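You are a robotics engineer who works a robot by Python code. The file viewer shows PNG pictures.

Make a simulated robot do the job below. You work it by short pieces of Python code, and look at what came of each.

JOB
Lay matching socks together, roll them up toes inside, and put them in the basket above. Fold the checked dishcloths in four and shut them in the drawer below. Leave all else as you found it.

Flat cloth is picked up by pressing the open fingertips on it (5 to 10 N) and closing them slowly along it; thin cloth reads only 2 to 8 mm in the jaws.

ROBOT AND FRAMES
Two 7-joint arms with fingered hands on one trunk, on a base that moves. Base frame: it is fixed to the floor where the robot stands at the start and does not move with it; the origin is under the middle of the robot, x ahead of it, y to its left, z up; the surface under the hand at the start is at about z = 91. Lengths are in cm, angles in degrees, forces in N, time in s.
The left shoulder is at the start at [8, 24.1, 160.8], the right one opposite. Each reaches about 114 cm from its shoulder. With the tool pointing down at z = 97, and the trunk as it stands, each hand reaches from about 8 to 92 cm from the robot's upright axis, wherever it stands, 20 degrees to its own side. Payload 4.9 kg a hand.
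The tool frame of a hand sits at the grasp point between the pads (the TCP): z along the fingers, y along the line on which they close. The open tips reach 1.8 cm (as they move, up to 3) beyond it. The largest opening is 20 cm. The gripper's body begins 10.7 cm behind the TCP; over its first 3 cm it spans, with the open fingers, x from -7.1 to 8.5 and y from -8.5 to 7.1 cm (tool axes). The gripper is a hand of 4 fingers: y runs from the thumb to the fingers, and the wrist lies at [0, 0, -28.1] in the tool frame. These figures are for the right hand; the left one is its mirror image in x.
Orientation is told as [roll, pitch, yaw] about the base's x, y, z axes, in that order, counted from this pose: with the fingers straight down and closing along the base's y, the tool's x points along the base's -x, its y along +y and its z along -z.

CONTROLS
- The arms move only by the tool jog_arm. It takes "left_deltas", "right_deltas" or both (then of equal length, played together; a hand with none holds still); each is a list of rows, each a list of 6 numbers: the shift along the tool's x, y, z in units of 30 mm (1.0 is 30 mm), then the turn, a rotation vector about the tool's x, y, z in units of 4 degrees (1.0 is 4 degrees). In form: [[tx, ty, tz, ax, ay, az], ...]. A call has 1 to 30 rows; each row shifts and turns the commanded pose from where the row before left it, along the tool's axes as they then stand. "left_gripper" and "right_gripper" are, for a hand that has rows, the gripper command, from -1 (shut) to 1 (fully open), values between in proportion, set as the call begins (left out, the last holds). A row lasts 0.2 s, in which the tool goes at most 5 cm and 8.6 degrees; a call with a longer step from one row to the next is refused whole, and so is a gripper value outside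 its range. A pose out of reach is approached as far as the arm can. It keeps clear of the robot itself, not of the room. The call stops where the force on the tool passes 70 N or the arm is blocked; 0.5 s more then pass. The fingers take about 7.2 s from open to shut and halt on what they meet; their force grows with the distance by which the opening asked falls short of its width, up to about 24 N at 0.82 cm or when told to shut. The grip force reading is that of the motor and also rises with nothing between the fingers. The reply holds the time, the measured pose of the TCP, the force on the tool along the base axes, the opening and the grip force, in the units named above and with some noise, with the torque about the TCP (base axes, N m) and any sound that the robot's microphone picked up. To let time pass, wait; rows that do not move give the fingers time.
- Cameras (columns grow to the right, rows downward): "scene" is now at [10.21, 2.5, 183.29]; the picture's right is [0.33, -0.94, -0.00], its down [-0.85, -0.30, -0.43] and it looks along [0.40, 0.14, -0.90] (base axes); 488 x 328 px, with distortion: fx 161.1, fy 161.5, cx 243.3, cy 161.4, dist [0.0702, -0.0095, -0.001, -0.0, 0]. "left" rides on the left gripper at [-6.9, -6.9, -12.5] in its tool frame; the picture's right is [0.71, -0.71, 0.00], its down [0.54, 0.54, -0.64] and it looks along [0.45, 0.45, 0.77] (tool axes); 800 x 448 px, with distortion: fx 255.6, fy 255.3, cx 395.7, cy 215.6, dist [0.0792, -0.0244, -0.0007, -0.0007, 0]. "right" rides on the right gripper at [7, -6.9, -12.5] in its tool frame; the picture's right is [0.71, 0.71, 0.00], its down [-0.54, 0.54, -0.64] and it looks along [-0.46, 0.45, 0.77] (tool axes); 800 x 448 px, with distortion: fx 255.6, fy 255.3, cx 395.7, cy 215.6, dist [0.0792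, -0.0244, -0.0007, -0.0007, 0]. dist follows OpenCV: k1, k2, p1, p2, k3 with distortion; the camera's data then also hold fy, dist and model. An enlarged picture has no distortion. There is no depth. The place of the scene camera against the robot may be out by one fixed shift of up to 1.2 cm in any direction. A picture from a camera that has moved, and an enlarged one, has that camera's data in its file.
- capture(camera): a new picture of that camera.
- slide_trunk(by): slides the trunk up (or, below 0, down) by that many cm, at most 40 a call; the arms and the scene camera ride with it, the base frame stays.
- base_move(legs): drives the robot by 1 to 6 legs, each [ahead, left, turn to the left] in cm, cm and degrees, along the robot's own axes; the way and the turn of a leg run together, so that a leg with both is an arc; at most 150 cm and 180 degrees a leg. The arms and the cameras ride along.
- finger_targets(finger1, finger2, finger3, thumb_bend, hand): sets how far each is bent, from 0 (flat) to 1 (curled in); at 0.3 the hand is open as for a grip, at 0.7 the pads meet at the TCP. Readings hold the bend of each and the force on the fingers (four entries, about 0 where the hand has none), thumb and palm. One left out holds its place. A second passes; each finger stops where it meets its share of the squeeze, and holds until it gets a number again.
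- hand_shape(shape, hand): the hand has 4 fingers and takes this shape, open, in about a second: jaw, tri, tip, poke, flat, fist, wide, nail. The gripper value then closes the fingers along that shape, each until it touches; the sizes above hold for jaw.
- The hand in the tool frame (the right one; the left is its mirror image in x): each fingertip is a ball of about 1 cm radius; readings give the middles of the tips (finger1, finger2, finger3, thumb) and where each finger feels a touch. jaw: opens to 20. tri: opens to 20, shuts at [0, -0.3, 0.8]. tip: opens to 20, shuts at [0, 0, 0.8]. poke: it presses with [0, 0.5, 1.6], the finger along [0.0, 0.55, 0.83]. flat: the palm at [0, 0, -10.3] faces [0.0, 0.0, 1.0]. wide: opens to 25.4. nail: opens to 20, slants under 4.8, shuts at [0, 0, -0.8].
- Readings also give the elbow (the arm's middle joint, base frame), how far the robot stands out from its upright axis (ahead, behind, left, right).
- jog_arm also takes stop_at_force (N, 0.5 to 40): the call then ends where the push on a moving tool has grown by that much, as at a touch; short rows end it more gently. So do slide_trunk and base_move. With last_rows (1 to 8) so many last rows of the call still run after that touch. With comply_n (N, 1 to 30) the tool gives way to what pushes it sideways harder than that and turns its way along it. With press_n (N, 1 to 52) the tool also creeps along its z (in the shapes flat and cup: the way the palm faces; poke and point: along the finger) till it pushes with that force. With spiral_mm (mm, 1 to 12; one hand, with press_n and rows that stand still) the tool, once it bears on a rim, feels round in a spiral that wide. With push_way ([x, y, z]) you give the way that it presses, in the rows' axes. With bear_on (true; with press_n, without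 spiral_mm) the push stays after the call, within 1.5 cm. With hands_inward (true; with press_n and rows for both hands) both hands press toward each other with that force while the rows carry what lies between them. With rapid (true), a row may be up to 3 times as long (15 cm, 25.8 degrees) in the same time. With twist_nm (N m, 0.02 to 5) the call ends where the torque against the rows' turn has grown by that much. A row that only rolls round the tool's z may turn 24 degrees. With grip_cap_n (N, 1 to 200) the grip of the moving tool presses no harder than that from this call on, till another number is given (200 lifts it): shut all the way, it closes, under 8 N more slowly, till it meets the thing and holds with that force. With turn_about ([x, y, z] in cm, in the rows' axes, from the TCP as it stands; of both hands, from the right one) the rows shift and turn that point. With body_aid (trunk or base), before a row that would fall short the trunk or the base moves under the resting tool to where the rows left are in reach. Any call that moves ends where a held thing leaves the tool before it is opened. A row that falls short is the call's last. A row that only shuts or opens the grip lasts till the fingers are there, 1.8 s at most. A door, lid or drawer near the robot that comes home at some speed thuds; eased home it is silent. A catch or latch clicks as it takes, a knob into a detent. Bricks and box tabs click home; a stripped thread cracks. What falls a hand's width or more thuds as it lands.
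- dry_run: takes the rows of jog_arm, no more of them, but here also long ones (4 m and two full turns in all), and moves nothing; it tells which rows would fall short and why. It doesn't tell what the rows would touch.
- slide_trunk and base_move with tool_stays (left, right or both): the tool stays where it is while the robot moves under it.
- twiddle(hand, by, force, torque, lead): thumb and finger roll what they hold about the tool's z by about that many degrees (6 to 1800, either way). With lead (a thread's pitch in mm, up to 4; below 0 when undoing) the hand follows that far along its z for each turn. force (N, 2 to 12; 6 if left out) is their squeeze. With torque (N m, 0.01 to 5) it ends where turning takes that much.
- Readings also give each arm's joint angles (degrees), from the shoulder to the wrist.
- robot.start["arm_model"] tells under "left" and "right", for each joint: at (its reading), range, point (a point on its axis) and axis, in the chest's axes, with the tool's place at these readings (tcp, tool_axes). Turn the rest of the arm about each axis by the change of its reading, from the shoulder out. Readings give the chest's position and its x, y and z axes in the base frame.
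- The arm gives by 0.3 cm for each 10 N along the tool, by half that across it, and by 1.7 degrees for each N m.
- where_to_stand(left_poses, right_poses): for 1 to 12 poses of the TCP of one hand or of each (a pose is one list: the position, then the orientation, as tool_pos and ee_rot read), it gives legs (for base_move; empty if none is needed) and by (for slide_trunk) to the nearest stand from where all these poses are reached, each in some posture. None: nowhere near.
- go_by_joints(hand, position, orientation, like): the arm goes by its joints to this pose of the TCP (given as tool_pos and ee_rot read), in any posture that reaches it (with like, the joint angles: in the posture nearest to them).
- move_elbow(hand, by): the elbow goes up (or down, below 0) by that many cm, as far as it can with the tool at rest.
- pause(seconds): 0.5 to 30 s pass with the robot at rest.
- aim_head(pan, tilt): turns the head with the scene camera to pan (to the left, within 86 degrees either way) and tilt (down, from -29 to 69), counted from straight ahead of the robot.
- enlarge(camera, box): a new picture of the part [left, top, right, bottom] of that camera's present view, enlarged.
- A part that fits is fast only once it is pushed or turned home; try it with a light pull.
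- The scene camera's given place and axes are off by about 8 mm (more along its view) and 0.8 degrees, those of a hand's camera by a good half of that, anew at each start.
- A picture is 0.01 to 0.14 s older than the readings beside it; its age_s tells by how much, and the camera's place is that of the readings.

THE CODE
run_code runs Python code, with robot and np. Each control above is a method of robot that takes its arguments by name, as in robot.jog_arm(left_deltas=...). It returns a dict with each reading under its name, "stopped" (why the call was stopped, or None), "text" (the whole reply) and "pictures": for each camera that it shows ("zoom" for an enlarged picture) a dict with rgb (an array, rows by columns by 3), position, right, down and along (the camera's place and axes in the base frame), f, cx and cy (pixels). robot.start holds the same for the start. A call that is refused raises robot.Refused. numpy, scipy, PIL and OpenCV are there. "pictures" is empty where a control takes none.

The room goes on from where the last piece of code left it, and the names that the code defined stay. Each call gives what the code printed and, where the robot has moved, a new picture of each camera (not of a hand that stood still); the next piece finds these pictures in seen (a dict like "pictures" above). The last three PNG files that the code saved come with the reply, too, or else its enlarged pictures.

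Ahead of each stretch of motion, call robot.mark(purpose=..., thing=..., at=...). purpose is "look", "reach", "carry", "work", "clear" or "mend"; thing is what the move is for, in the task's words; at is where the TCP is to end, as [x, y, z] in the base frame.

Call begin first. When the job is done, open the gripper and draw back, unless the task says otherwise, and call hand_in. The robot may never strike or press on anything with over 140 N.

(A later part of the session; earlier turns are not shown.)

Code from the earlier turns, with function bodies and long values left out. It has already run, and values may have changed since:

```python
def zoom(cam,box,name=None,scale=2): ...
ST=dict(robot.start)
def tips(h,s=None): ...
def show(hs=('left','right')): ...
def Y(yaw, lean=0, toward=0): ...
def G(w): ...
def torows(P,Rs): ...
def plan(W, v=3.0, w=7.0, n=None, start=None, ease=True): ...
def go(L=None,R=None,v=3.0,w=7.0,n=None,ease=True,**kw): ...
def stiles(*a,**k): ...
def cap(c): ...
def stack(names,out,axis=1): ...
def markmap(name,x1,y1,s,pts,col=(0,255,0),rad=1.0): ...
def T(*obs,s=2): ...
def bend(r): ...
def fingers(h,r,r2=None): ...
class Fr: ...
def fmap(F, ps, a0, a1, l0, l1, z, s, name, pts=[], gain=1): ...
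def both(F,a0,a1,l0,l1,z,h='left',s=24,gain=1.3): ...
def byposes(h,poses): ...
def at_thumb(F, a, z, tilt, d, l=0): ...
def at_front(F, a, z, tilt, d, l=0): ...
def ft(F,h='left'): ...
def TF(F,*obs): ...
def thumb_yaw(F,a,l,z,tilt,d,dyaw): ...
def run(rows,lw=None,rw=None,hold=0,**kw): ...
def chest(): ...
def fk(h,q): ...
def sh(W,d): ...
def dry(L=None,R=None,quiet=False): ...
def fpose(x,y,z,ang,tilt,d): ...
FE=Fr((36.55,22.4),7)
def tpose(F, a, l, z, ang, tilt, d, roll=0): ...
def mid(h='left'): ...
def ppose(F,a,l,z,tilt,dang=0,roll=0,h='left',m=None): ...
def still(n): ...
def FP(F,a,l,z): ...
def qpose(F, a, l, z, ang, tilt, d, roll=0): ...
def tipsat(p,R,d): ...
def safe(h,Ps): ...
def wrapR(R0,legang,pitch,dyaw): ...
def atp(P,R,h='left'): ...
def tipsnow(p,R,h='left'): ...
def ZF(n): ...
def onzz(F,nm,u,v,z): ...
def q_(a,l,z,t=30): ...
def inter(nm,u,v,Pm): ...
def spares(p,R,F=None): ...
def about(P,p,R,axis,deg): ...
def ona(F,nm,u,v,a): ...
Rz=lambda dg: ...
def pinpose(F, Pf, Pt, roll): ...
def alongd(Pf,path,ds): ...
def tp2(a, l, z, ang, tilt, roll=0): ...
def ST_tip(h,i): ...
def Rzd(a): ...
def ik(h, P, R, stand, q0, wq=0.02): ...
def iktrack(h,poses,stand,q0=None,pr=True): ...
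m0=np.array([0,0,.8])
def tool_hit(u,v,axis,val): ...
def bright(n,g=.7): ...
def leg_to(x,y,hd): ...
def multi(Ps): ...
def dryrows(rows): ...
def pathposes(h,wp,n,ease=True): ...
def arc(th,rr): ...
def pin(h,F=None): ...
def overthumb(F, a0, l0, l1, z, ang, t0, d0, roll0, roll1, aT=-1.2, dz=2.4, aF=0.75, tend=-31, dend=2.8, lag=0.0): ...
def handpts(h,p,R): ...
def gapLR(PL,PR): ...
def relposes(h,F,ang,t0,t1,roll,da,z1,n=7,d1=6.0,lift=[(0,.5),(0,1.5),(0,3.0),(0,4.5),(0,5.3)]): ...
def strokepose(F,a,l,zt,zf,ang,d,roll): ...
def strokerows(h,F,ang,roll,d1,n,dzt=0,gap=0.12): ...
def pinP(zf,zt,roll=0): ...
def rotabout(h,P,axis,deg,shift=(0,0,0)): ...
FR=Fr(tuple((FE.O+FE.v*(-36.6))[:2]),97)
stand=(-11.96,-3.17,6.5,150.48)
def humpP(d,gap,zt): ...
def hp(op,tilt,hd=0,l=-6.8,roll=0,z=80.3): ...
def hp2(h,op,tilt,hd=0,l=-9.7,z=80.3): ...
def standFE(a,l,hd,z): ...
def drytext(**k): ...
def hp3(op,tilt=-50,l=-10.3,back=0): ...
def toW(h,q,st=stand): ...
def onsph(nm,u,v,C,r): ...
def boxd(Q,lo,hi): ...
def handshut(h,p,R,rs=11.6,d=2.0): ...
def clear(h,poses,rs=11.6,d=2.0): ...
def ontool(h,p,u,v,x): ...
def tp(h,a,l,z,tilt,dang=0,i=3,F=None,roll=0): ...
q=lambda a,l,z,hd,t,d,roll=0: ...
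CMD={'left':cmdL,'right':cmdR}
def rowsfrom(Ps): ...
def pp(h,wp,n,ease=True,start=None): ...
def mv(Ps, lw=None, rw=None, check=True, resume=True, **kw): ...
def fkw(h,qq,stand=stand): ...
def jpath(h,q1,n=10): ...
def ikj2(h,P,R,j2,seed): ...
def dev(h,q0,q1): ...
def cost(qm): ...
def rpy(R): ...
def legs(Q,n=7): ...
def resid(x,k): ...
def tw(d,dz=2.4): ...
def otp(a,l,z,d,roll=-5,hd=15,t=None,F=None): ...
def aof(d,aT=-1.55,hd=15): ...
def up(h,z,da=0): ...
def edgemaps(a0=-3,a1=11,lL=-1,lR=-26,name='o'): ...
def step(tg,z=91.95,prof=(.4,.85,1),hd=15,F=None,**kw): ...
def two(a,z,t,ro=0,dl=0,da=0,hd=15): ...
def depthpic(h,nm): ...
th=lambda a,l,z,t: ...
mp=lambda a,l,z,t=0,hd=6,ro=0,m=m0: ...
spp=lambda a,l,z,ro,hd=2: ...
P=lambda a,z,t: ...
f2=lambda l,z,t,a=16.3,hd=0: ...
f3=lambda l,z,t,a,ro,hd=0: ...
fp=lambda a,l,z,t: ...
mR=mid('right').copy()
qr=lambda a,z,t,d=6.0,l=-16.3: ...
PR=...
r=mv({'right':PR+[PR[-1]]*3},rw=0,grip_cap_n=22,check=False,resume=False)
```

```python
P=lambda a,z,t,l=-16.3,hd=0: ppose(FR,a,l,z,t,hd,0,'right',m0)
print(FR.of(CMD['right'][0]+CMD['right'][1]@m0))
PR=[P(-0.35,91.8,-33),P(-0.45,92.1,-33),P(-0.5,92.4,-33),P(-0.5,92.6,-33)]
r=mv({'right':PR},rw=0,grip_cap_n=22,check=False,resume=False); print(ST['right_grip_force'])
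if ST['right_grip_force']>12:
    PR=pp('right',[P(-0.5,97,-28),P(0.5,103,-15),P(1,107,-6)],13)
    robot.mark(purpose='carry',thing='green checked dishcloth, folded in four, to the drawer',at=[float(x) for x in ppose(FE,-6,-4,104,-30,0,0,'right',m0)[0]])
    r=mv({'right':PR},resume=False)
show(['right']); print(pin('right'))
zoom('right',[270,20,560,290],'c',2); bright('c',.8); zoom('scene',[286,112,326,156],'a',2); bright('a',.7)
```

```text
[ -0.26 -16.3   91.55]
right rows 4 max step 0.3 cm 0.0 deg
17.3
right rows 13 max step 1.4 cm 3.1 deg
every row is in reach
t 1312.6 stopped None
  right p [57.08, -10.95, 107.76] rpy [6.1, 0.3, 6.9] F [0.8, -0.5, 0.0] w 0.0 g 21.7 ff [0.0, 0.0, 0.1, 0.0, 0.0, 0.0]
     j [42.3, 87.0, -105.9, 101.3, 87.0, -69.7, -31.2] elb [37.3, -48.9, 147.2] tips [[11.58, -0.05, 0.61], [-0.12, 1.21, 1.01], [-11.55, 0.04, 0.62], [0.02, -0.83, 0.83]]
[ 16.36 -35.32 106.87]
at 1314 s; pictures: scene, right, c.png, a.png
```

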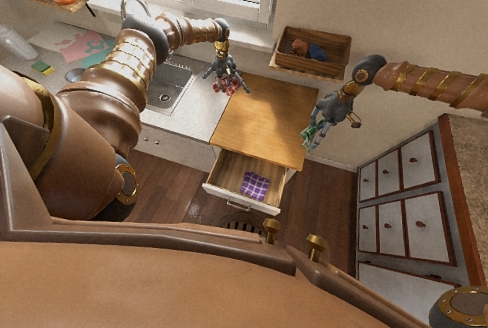

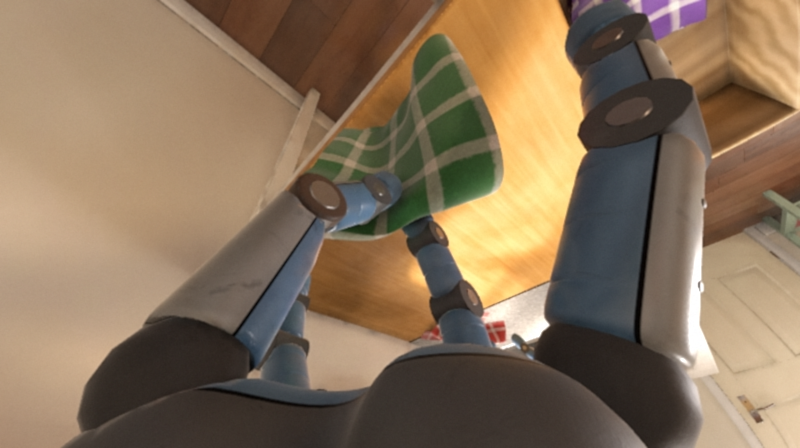

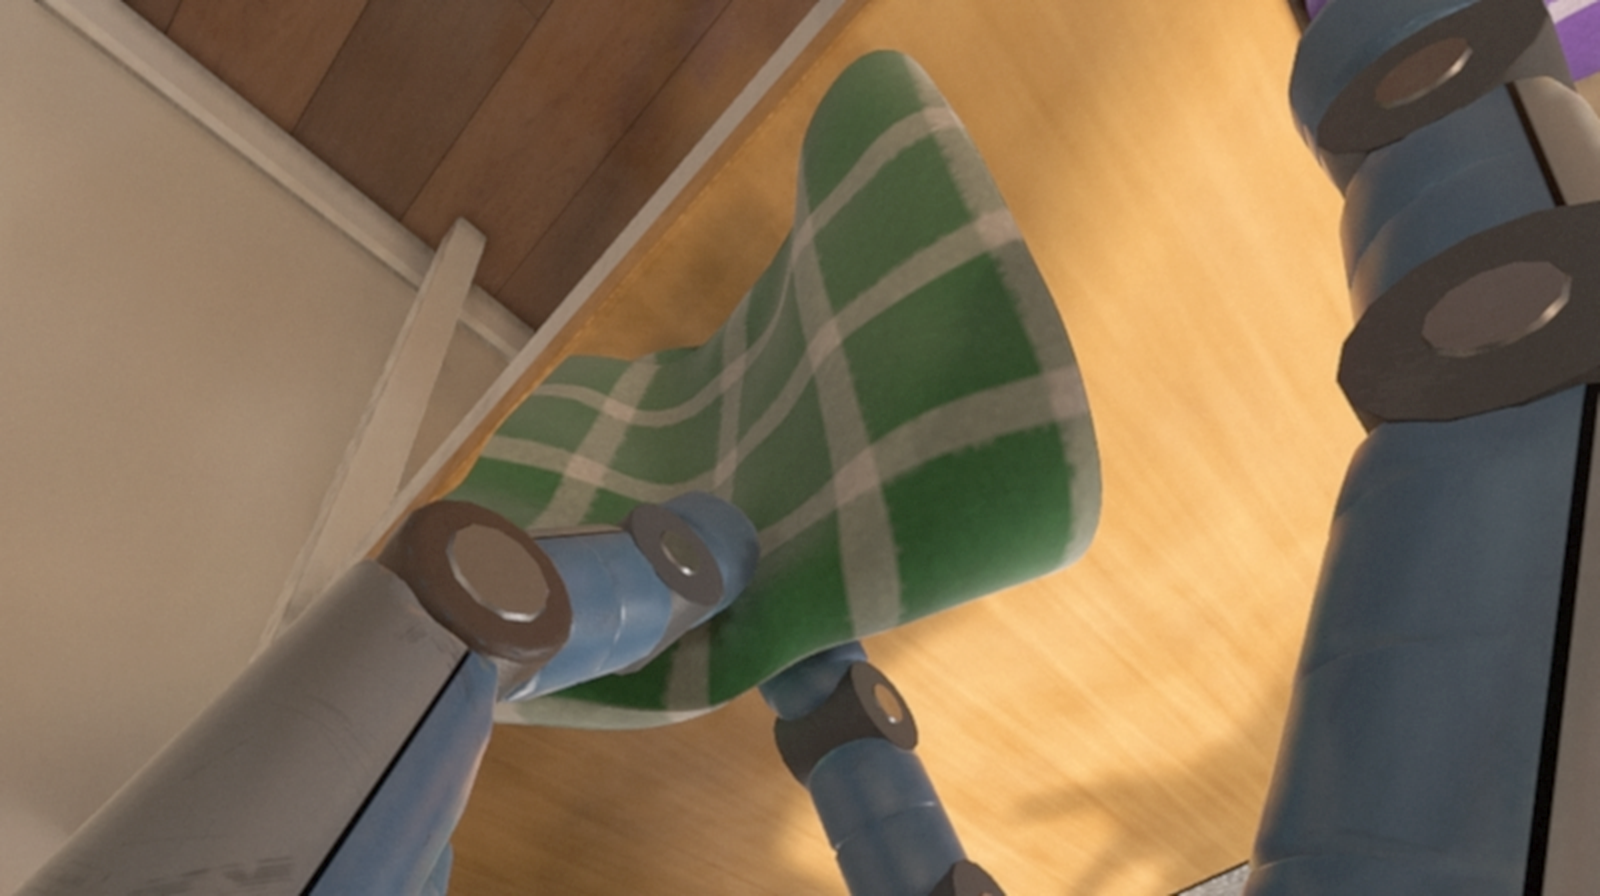

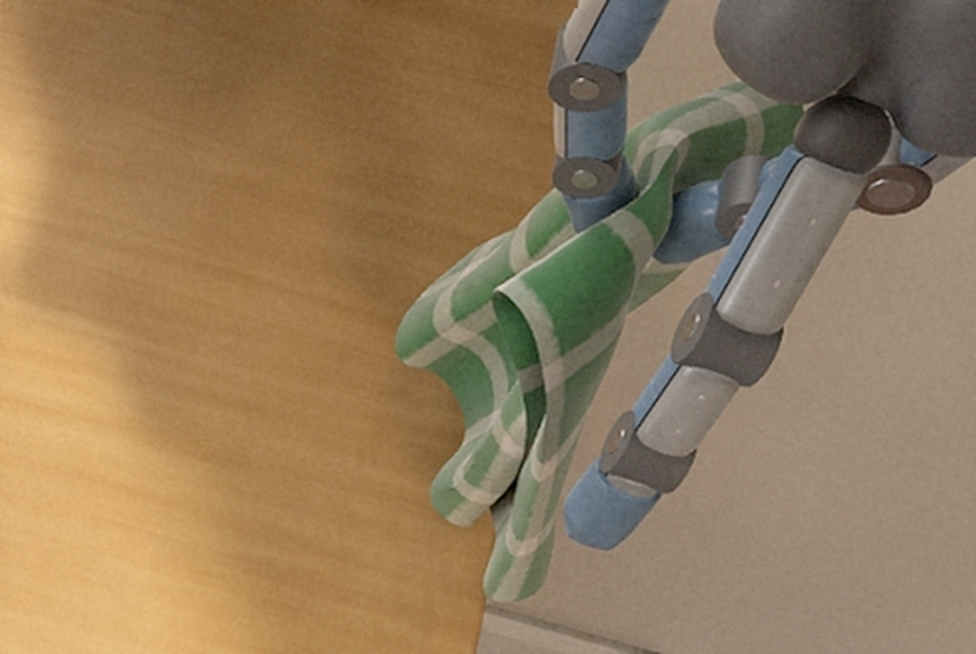

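```python
import inspect
for c in ['scene','left','right']:
    r=robot.capture(camera=c)
    from PIL import Image
    Image.fromarray(r['pictures'][c]['rgb']).save(c+'.png')
print(r['text'])
```

```text
taken
at 1318 s; pictures: scene.png, left.png, right.png
```

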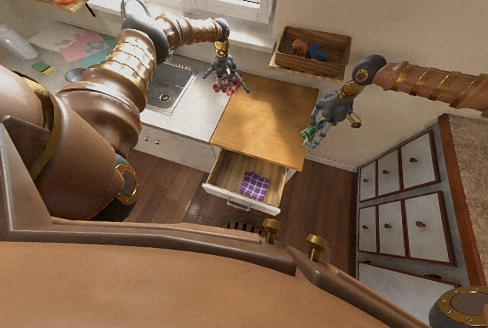

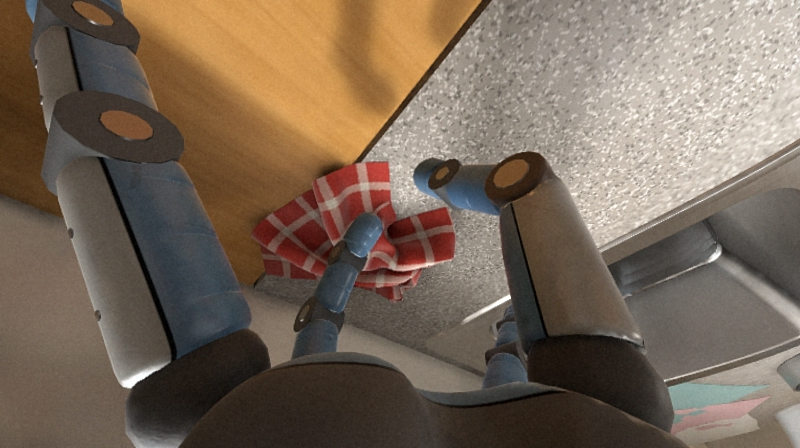

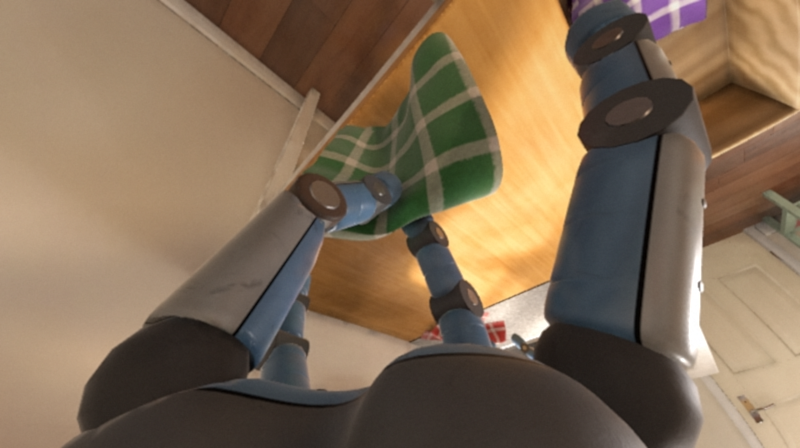

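```python
zoom('scene',[290,110,340,160],'a',2); zoom('right',[270,10,530,260],'b',2)
print(ST['right_joint_angles'] if 'right_joint_angles' in ST else [k for k in ST])
print(CMD['right'],m0,mR,mid('right'))
```

```text
['stopped', 'text', 'clock', 'left_tool_pos', 'left_ee_rot', 'left_wrist_force', 'left_moment', 'left_width', 'left_grip_force', 'left_shape', 'left_bend', 'left_finger forces', 'left_fingertips', 'left_joint angles', 'left_elbow', 'right_tool_pos', 'right_ee_rot', 'right_wrist_force', 'right_moment', 'right_width', 'right_grip_force', 'right_shape', 'right_bend', 'right_finger forces', 'right_fingertips', 'right_joint angles', 'right_elbow', 'trunk travel left (down, up)', 'robot x, y, heading', 'stands out', 'chest position', 'chest axes', 'head pan, tilt', 'pictures', 'arm_model', "left joints allow a turn about the tool's z of", "right joints allow a turn about the tool's z of", 'left_mean force', 'right_mean force', 'stopped in row 4 (right hand)', 'right_touch', 'left_touch', 'left hand out of reach, approached as far as the arm can', 'stopped in row 6 (left hand)', 'stopped in row 2 (left hand)', 'stopped in row 14 (left hand)', 'stopped in row 5 (left hand)', 'stopped in row 4 (left hand)', 'stopped in row 3 (left hand)', 'stopped in row 1 (left hand)', 'stopped in row 12 (left hand)', 'stopped in row 13 (left hand)', 'taken', 'stopped in row 17 (right hand)', 'right hand out of reach, approached as far as the arm can', 'stopped in row 6 (right hand)']
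(array([ 57.08, -11.03, 107.8 ]), array([[-0.99, -0.12, -0.01],
       [-0.12,  0.99,  0.1 ],
       [-0.  ,  0.1 , -0.99]])) [0.  0.  0.8] [-0.01 -0.29  0.67] [-0.05  0.19  0.92]
at 1321 s; pictures: a.png, b.png
```

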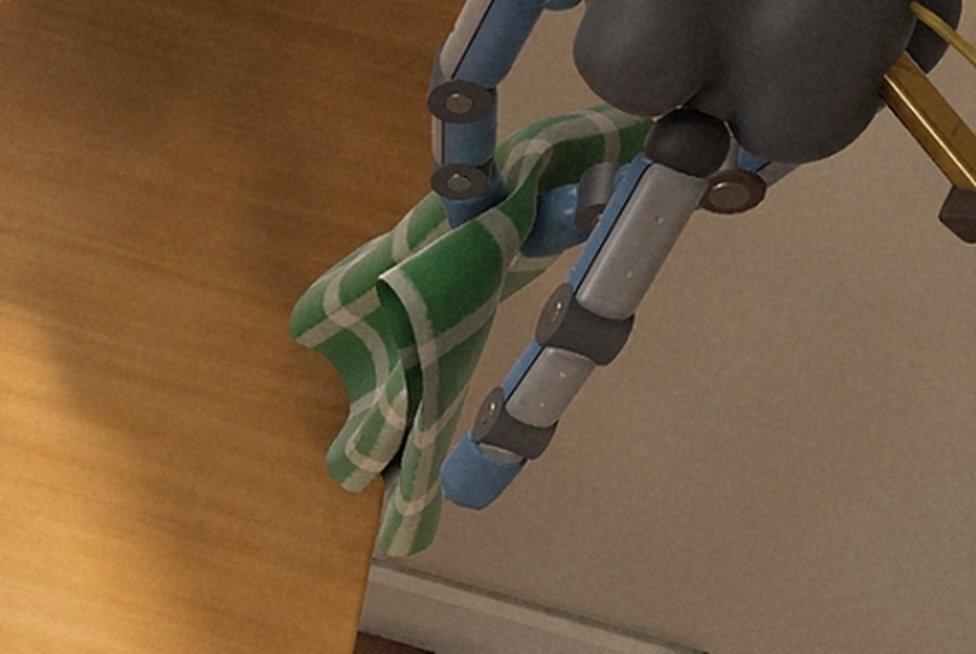

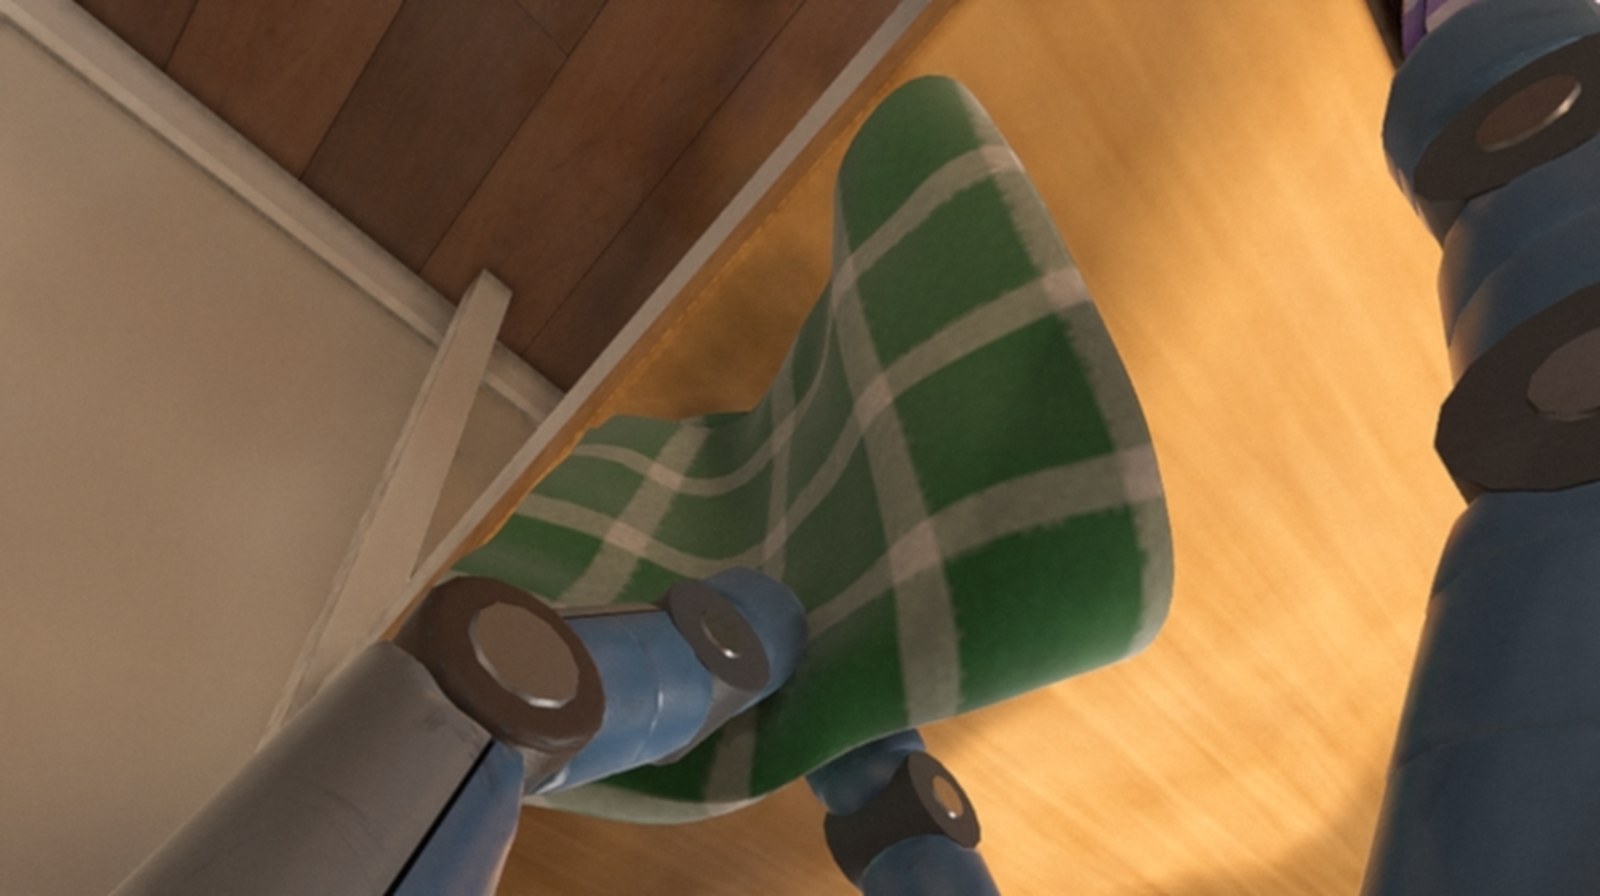

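```python
print(FE.of(cap('scene')['position']))
g=lambda a,l,z,t,hd=0,ro=0: ppose(FE,a,l,z,t,hd,ro,'right',m0)
L=-3.7
way=[(-5.5,104.5,-30),(-6.6,101.5,-30),(-5.6,96,-31),(-3.6,90.5,-33),(-3.9,88.2,-33),(-7.5,86.3,-30),(-9.6,84.6,-26),(-12.2,83.2,-20),(-13.4,81,-11),(-13.7,78.9,-5)]
clear('right',[g(a,L,z,t) for a,z,t in way])
P1=pp('right',[g(11,-24,107.5,-8,58),g(3,-10,107.2,-10,20),g(-1.5,L,106.5,-14,0)],22)
print(dryrows(rowsfrom({'right':P1})))
```

```text
[-39.92 -16.87 171.63]
[ -5.5  -3.7 104.5] {'panel': 18.4, 'table': 13.2, 'rwall': 22.1, 'lwall': 17.6, 'floor': 27.9}
[ -6.6  -3.7 101.5] {'panel': 15.2, 'table': 11.2, 'rwall': 19.8, 'lwall': 14.6, 'floor': 24.9}
[-5.6 -3.7 96. ] {'panel': 11.1, 'table': 6.1, 'rwall': 16.1, 'lwall': 9.1, 'floor': 19.4}
[-3.6 -3.7 90.5] {'panel': 8.9, 'table': 1.7, 'rwall': 13.6, 'lwall': 3.8, 'floor': 13.9}
[-3.9 -3.7 88.2] {'panel': 6.8, 'table': 1.0, 'rwall': 13.0, 'lwall': 1.7, 'floor': 11.6}
[-7.5 -3.7 86.3] {'panel': 4.4, 'table': 4.1, 'rwall': 12.8, 'lwall': 0.6, 'floor': 9.7}
[-9.6 -3.7 84.6] {'panel': 2.4, 'table': 5.2, 'rwall': 12.8, 'lwall': 0.5, 'floor': 8.1}
[-12.2  -3.7  83.2] {'panel': 0.3, 'table': 7.1, 'rwall': 12.8, 'lwall': 0.5, 'floor': 6.8}
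[-13.4  -3.7  81. ] {'panel': -0.1, 'table': 7.2, 'rwall': 12.8, 'lwall': 0.5, 'floor': 4.8}
[-13.7  -3.7  78.9] {'panel': 0.3, 'table': 7.3, 'rwall': 12.8, 'lwall': 0.5, 'floor': 2.8}
right rows 22 max step 2.2 cm 5.1 deg
every row is in reach
True
at 1325 s; pictures: scene
```

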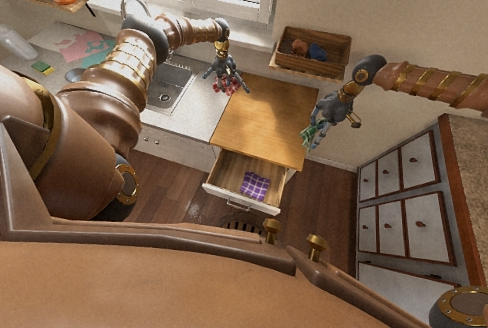

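```python
L=-4.6
P1=pp('right',[g(11,-24,107.5,-8,58),g(3,-10,107.2,-10,20),g(-1.5,L,106.5,-14,0)],20)
qq,w=iktrack('right',P1[::3]+[P1[-1]]+[g(a,L,z,t) for a,z,t in way],stand)
robot.mark(purpose='carry',thing='green checked dishcloth',at=[float(x) for x in g(-13.7,L,78.9,-5)[0]])
r=mv({'right':P1})
print(ST['right_joint angles'],ST['right_grip_force'],ST['right_wrist_force']); ft(FE,'right')
zoom('scene',[225,125,285,185],'a',2); zoom('right',[270,10,530,260],'b',2)
```

```text
[  42.   84. -104.  101.   85.  -73.  -31.] 0.0 [ 38. -49. 145.]
[  41.   82. -102.  104.   81.  -74.  -14.] 0.0 [ 38. -48. 143.]
[  37.   80. -101.  109.   75.  -76.   12.] 0.0 [ 39. -45. 142.]
[  30.   78. -101.  112.   69.  -78.   40.] 0.0 [ 41. -40. 141.]
[  21.   78. -101.  113.   66.  -81.   67.] 0.0 [ 42. -33. 140.]
[  12.   79. -102.  113.   63.  -84.   93.] 0.0 [ 43. -26. 141.]
[   6.   81. -105.  113.   63.  -85.  110.] 0.0 [ 43. -22. 142.]
[   5.   82. -106.  113.   64.  -84.  112.] 0.0 [ 43. -21. 144.]
[  -3.   82. -115.  120.   47.  -92.  130.] 0.01 [ 42. -15. 143.]
[  -4.   79. -117.  119.   44.  -92.  132.] 0.01 [ 41. -15. 140.]
[  -3.   72. -119.  114.   36.  -91.  128.] 0.01 [ 40. -16. 135.]
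[  -0.   64. -119.  107.   27.  -90.  123.] 0.01 [ 38. -18. 129.]
[   2.   58. -118.  104.   22.  -91.  119.] 0.01 [ 36. -20. 125.]
[   3.   53. -117.  104.   20.  -92.  117.] 0.01 [ 34. -21. 122.]
[   5.   49. -115.  104.   20.  -91.  114.] 0.0 [ 32. -21. 120.]
[   6.   47. -114.  103.   24.  -89.  111.] 0.0 [ 31. -22. 119.]
[   8.   45. -111.  100.   31.  -85.  105.] 0.0 [ 30. -23. 118.]
[   9.   43. -109.   96.   36.  -82.   99.] 0.0 [ 29. -24. 117.]
right rows 20 max step 2.5 cm 5.7 deg
every row is in reach
[7.1, 76.0, -101.0, 113.9, 59.2, -90.2, 108.9] 21.7 [2.2, -1.0, 1.0]
front,rear: [array([ -0.27,  -4.49, 106.5 ]), array([ -2.29,  -4.63, 106.22])]
at 1330 s; pictures: scene, right, a.png, b.png
```

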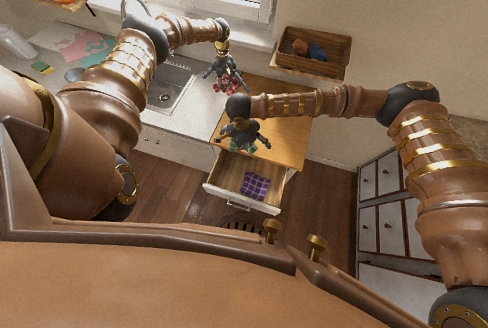

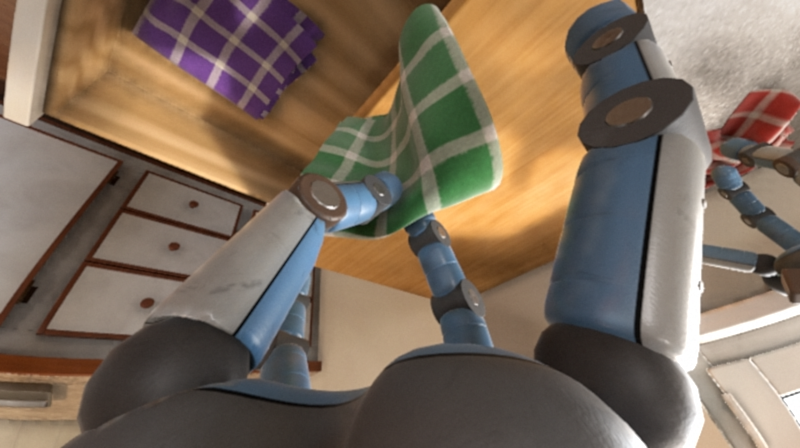

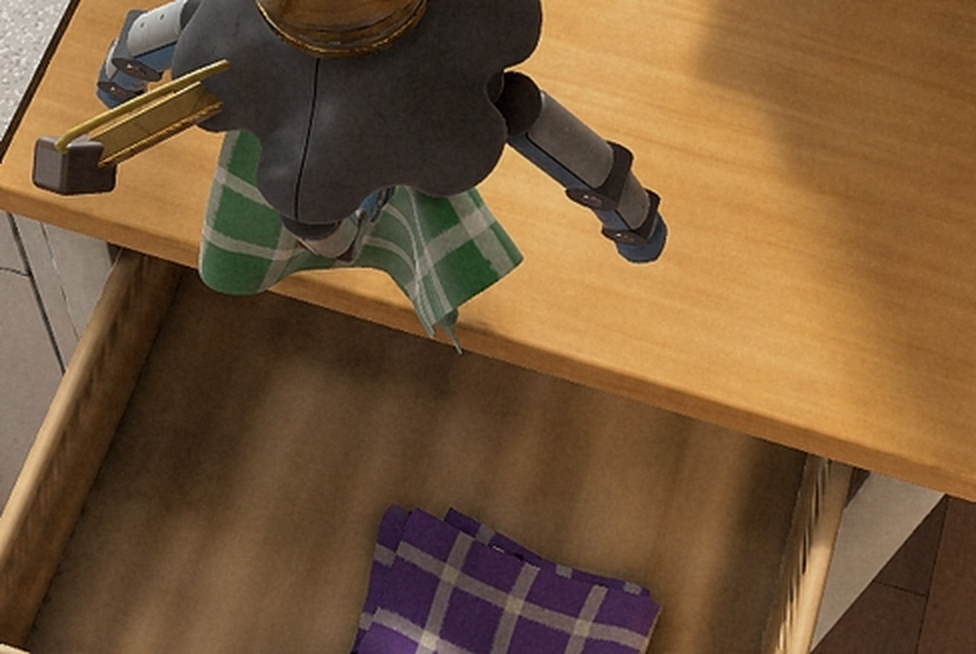

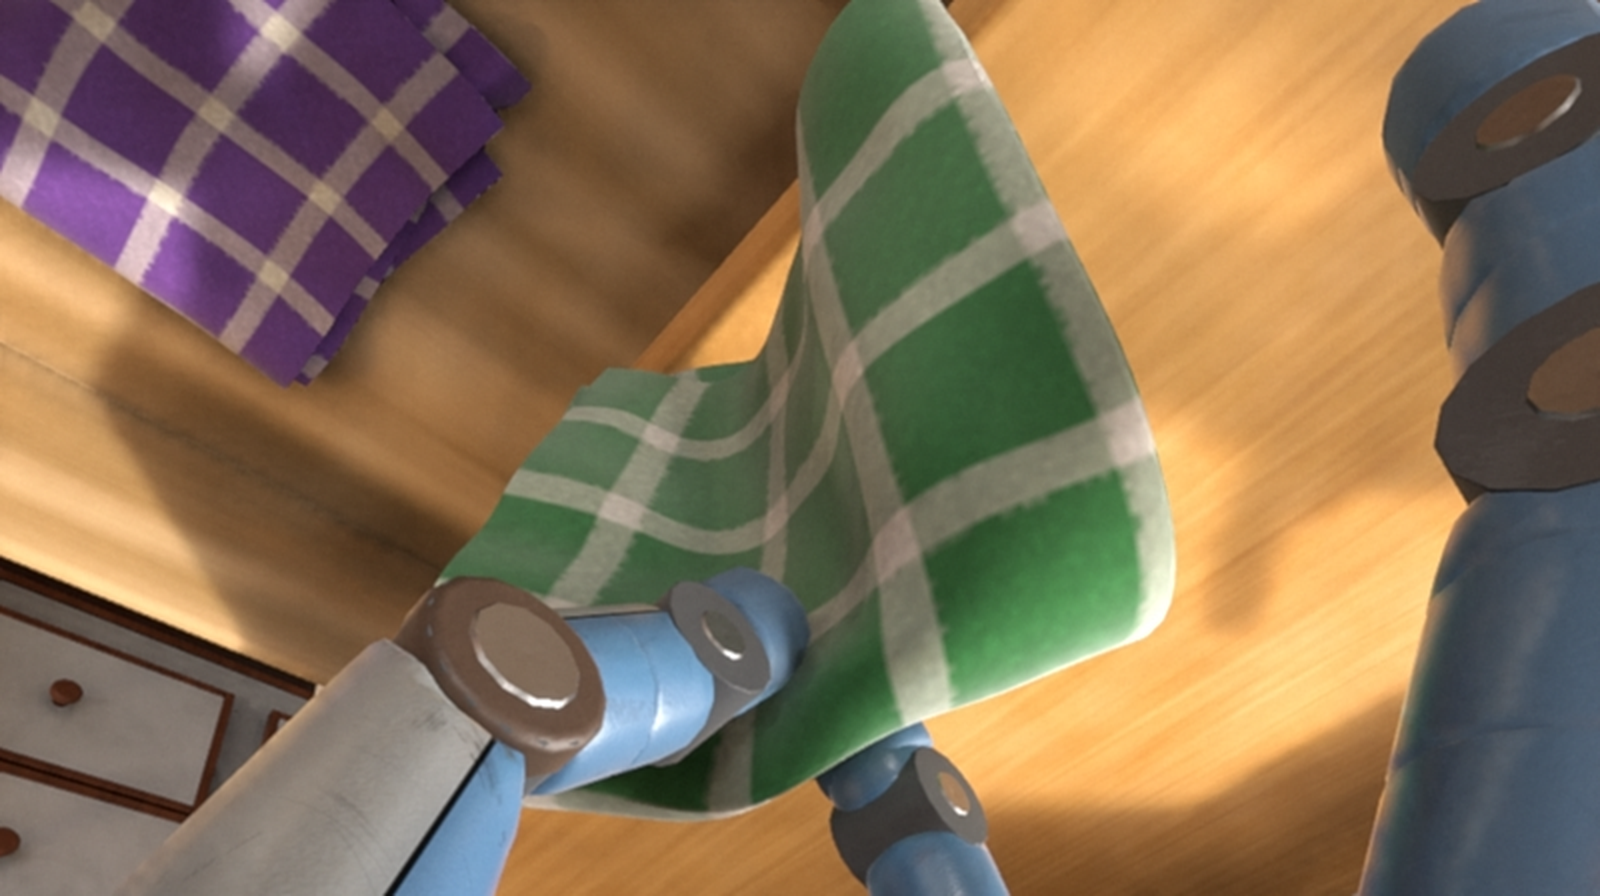

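```python
P2=pp('right',[g(-5.5,L,104.3,-26),g(-6.6,L,101.5,-30),g(-5.6,L,96,-31),g(-3.6,L,90.5,-33)],14)
r=mv({'right':P2})
print(ST['right_joint angles'],ST['right_grip_force'],ST['right_wrist_force']); ft(FE,'right')
zoom('scene',[215,140,275,200],'a',2); zoom('right',[170,0,560,300],'b',2)
```

```text
right rows 14 max step 1.8 cm 4.1 deg
every row is in reach
[-2.0, 67.4, -121.7, 107.5, 29.0, -88.7, 127.1] 22.5 [0.6, -1.5, 1.8]
front,rear: [array([-2.5 , -4.46, 90.88]), array([-4.3 , -4.62, 90.02])]
at 1337 s; pictures: scene, right, a.png, b.png
```

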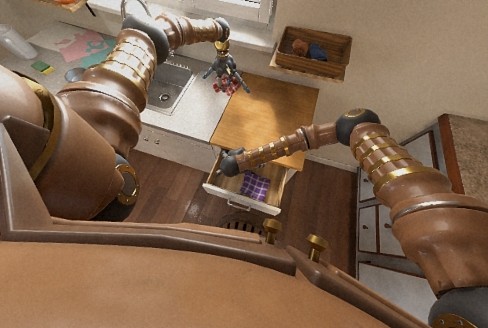

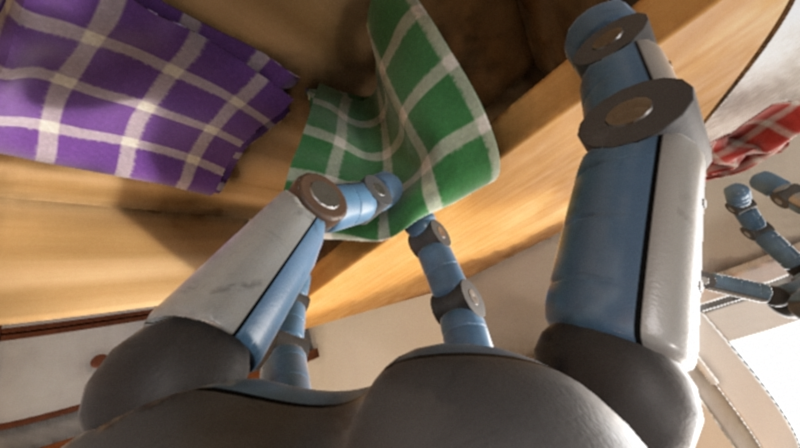

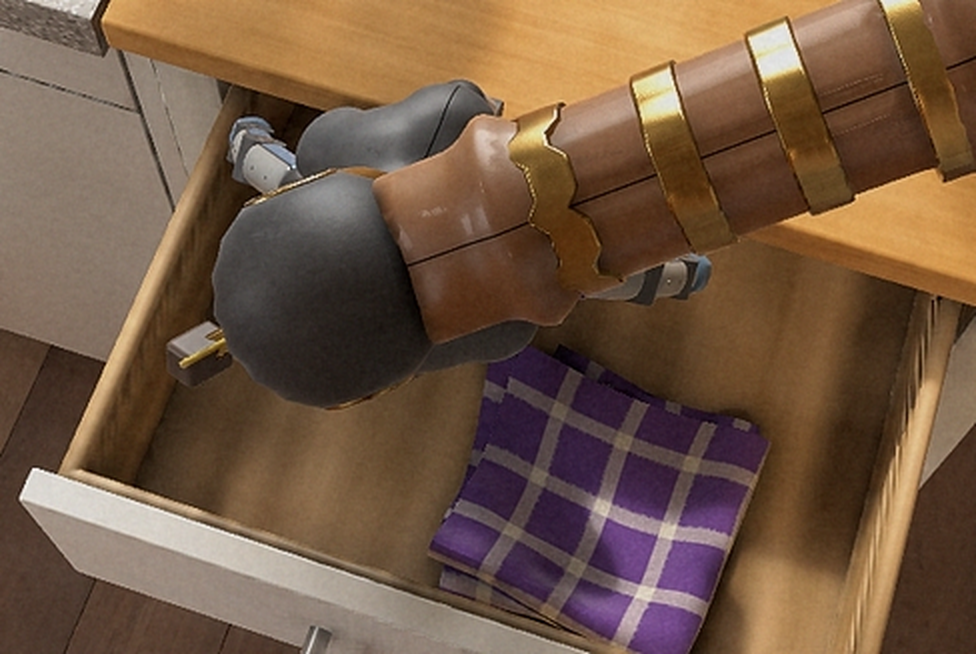

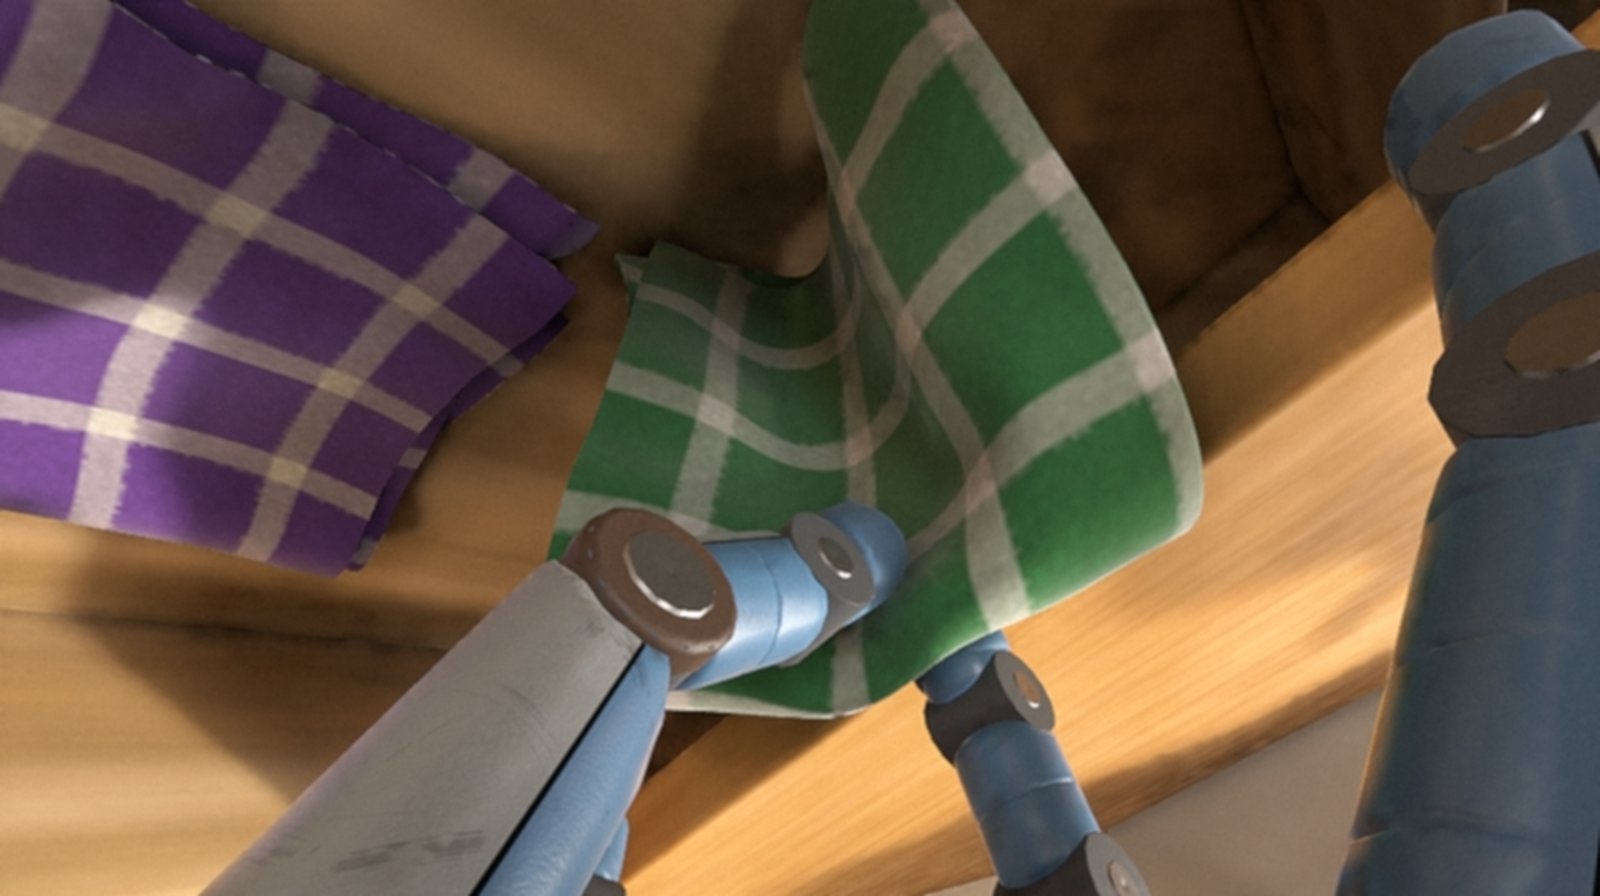

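```python
P2=pp('right',[g(-3.9,L,88.2,-33),g(-7.5,L,86.3,-30),g(-9.6,L,84.6,-26)],8)
r=mv({'right':P2})
print(ST['right_joint angles'],ST['right_grip_force'],ST['right_wrist_force']); ft(FE,'right')
zoom('scene',[215,140,275,200],'a',2); zoom('right',[170,0,560,300],'b',2)
```

```text
right rows 8 max step 1.6 cm 1.9 deg
every row is in reach
[-2.9, 62.0, -123.3, 104.7, 30.0, -84.5, 127.7] 22.5 [2.4, -1.9, 0.6]
front,rear: [array([-8.5 , -4.43, 84.82]), array([-10.39,  -4.59,  84.19])]
at 1340 s; pictures: scene, right, a.png, b.png
```

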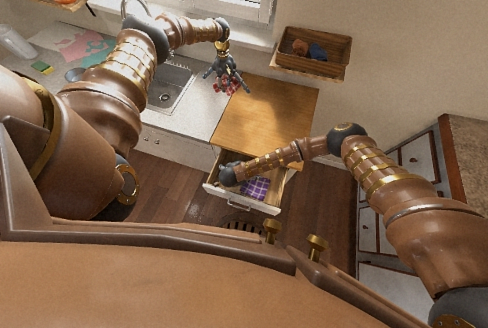

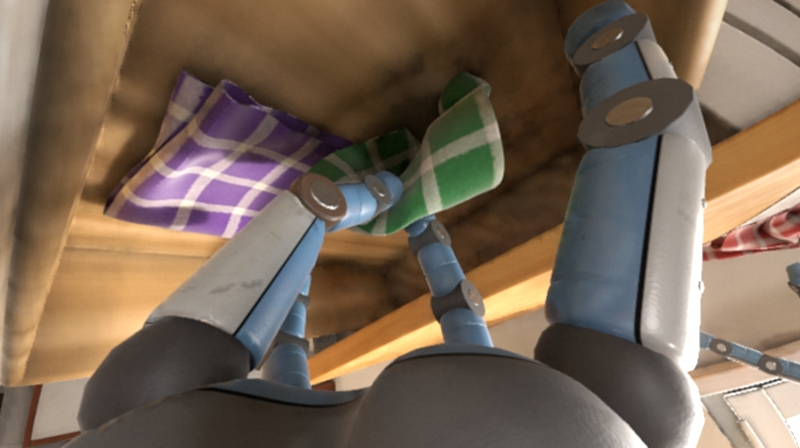

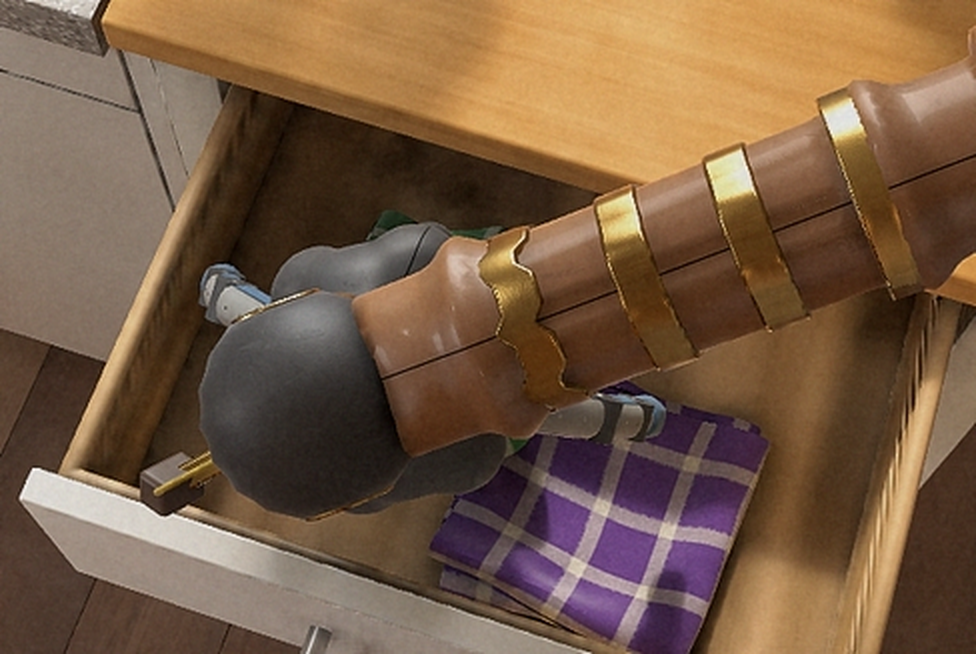

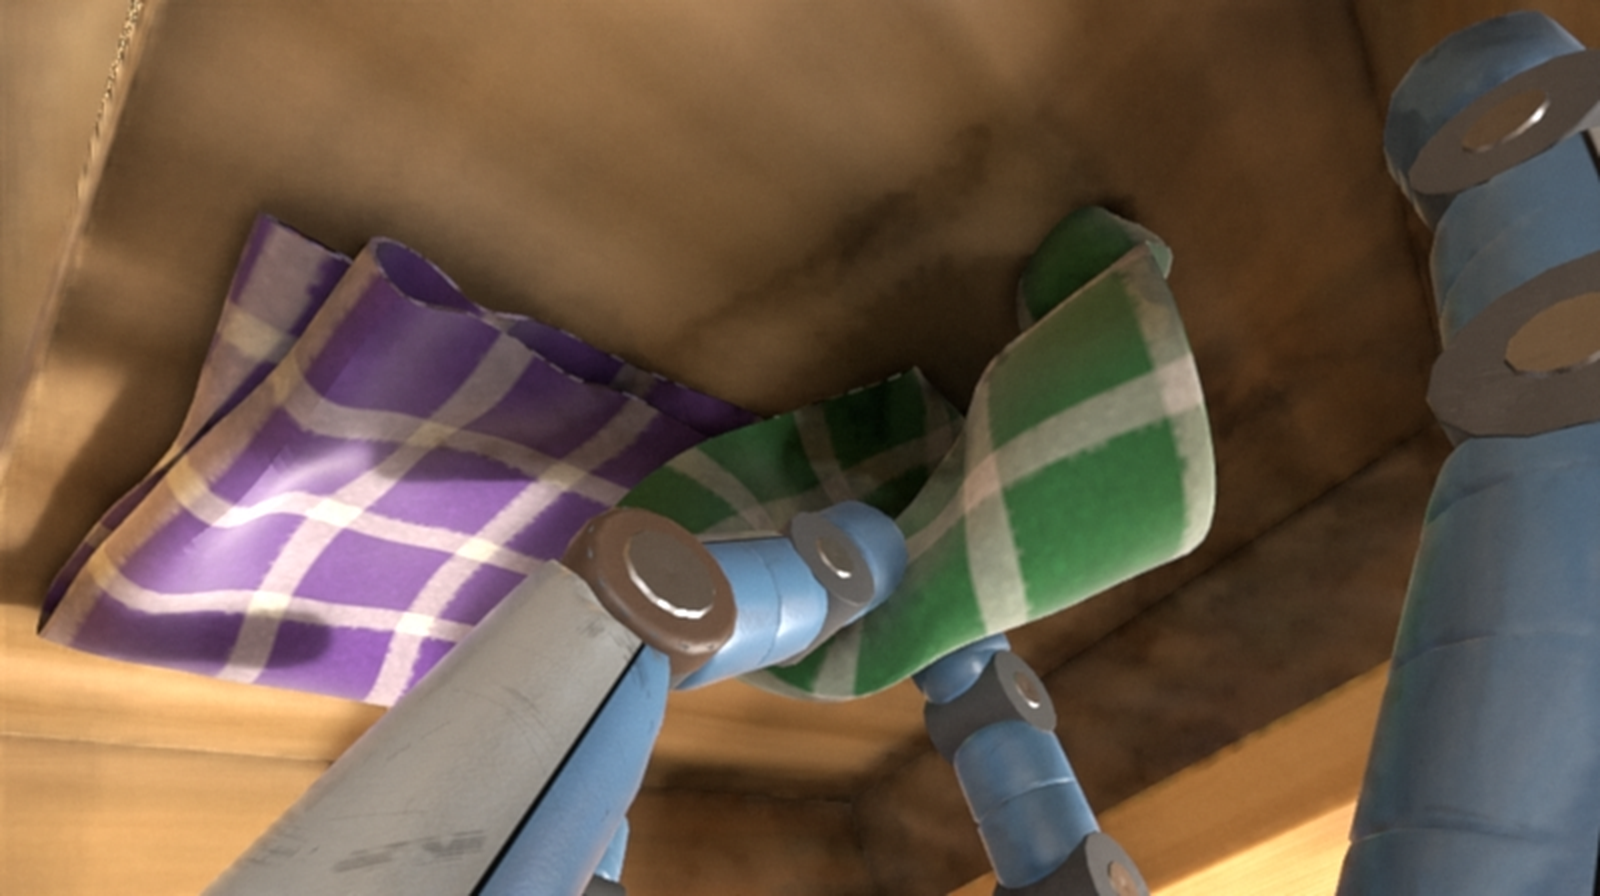

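```python
P2=pp('right',[g(-12.2,L,83.2,-20),g(-13.4,L,81.2,-11)],7)
r=mv({'right':P2})
print(ST['right_joint angles'],ST['right_grip_force'],ST['right_wrist_force']); ft(FE,'right')
zoom('scene',[215,140,275,200],'a',2); zoom('right',[210,30,600,330],'b',2)
```

```text
right rows 7 max step 1.3 cm 2.8 deg
every row is in reach
[0.6, 59.4, -121.0, 101.1, 41.1, -75.1, 118.7] 21.9 [1.0, 0.2, 2.1]
front,rear: [array([-12.2 ,  -4.45,  81.16]), array([-14.15,  -4.64,  81.01])]
at 1346 s; pictures: scene, right, a.png, b.png
```

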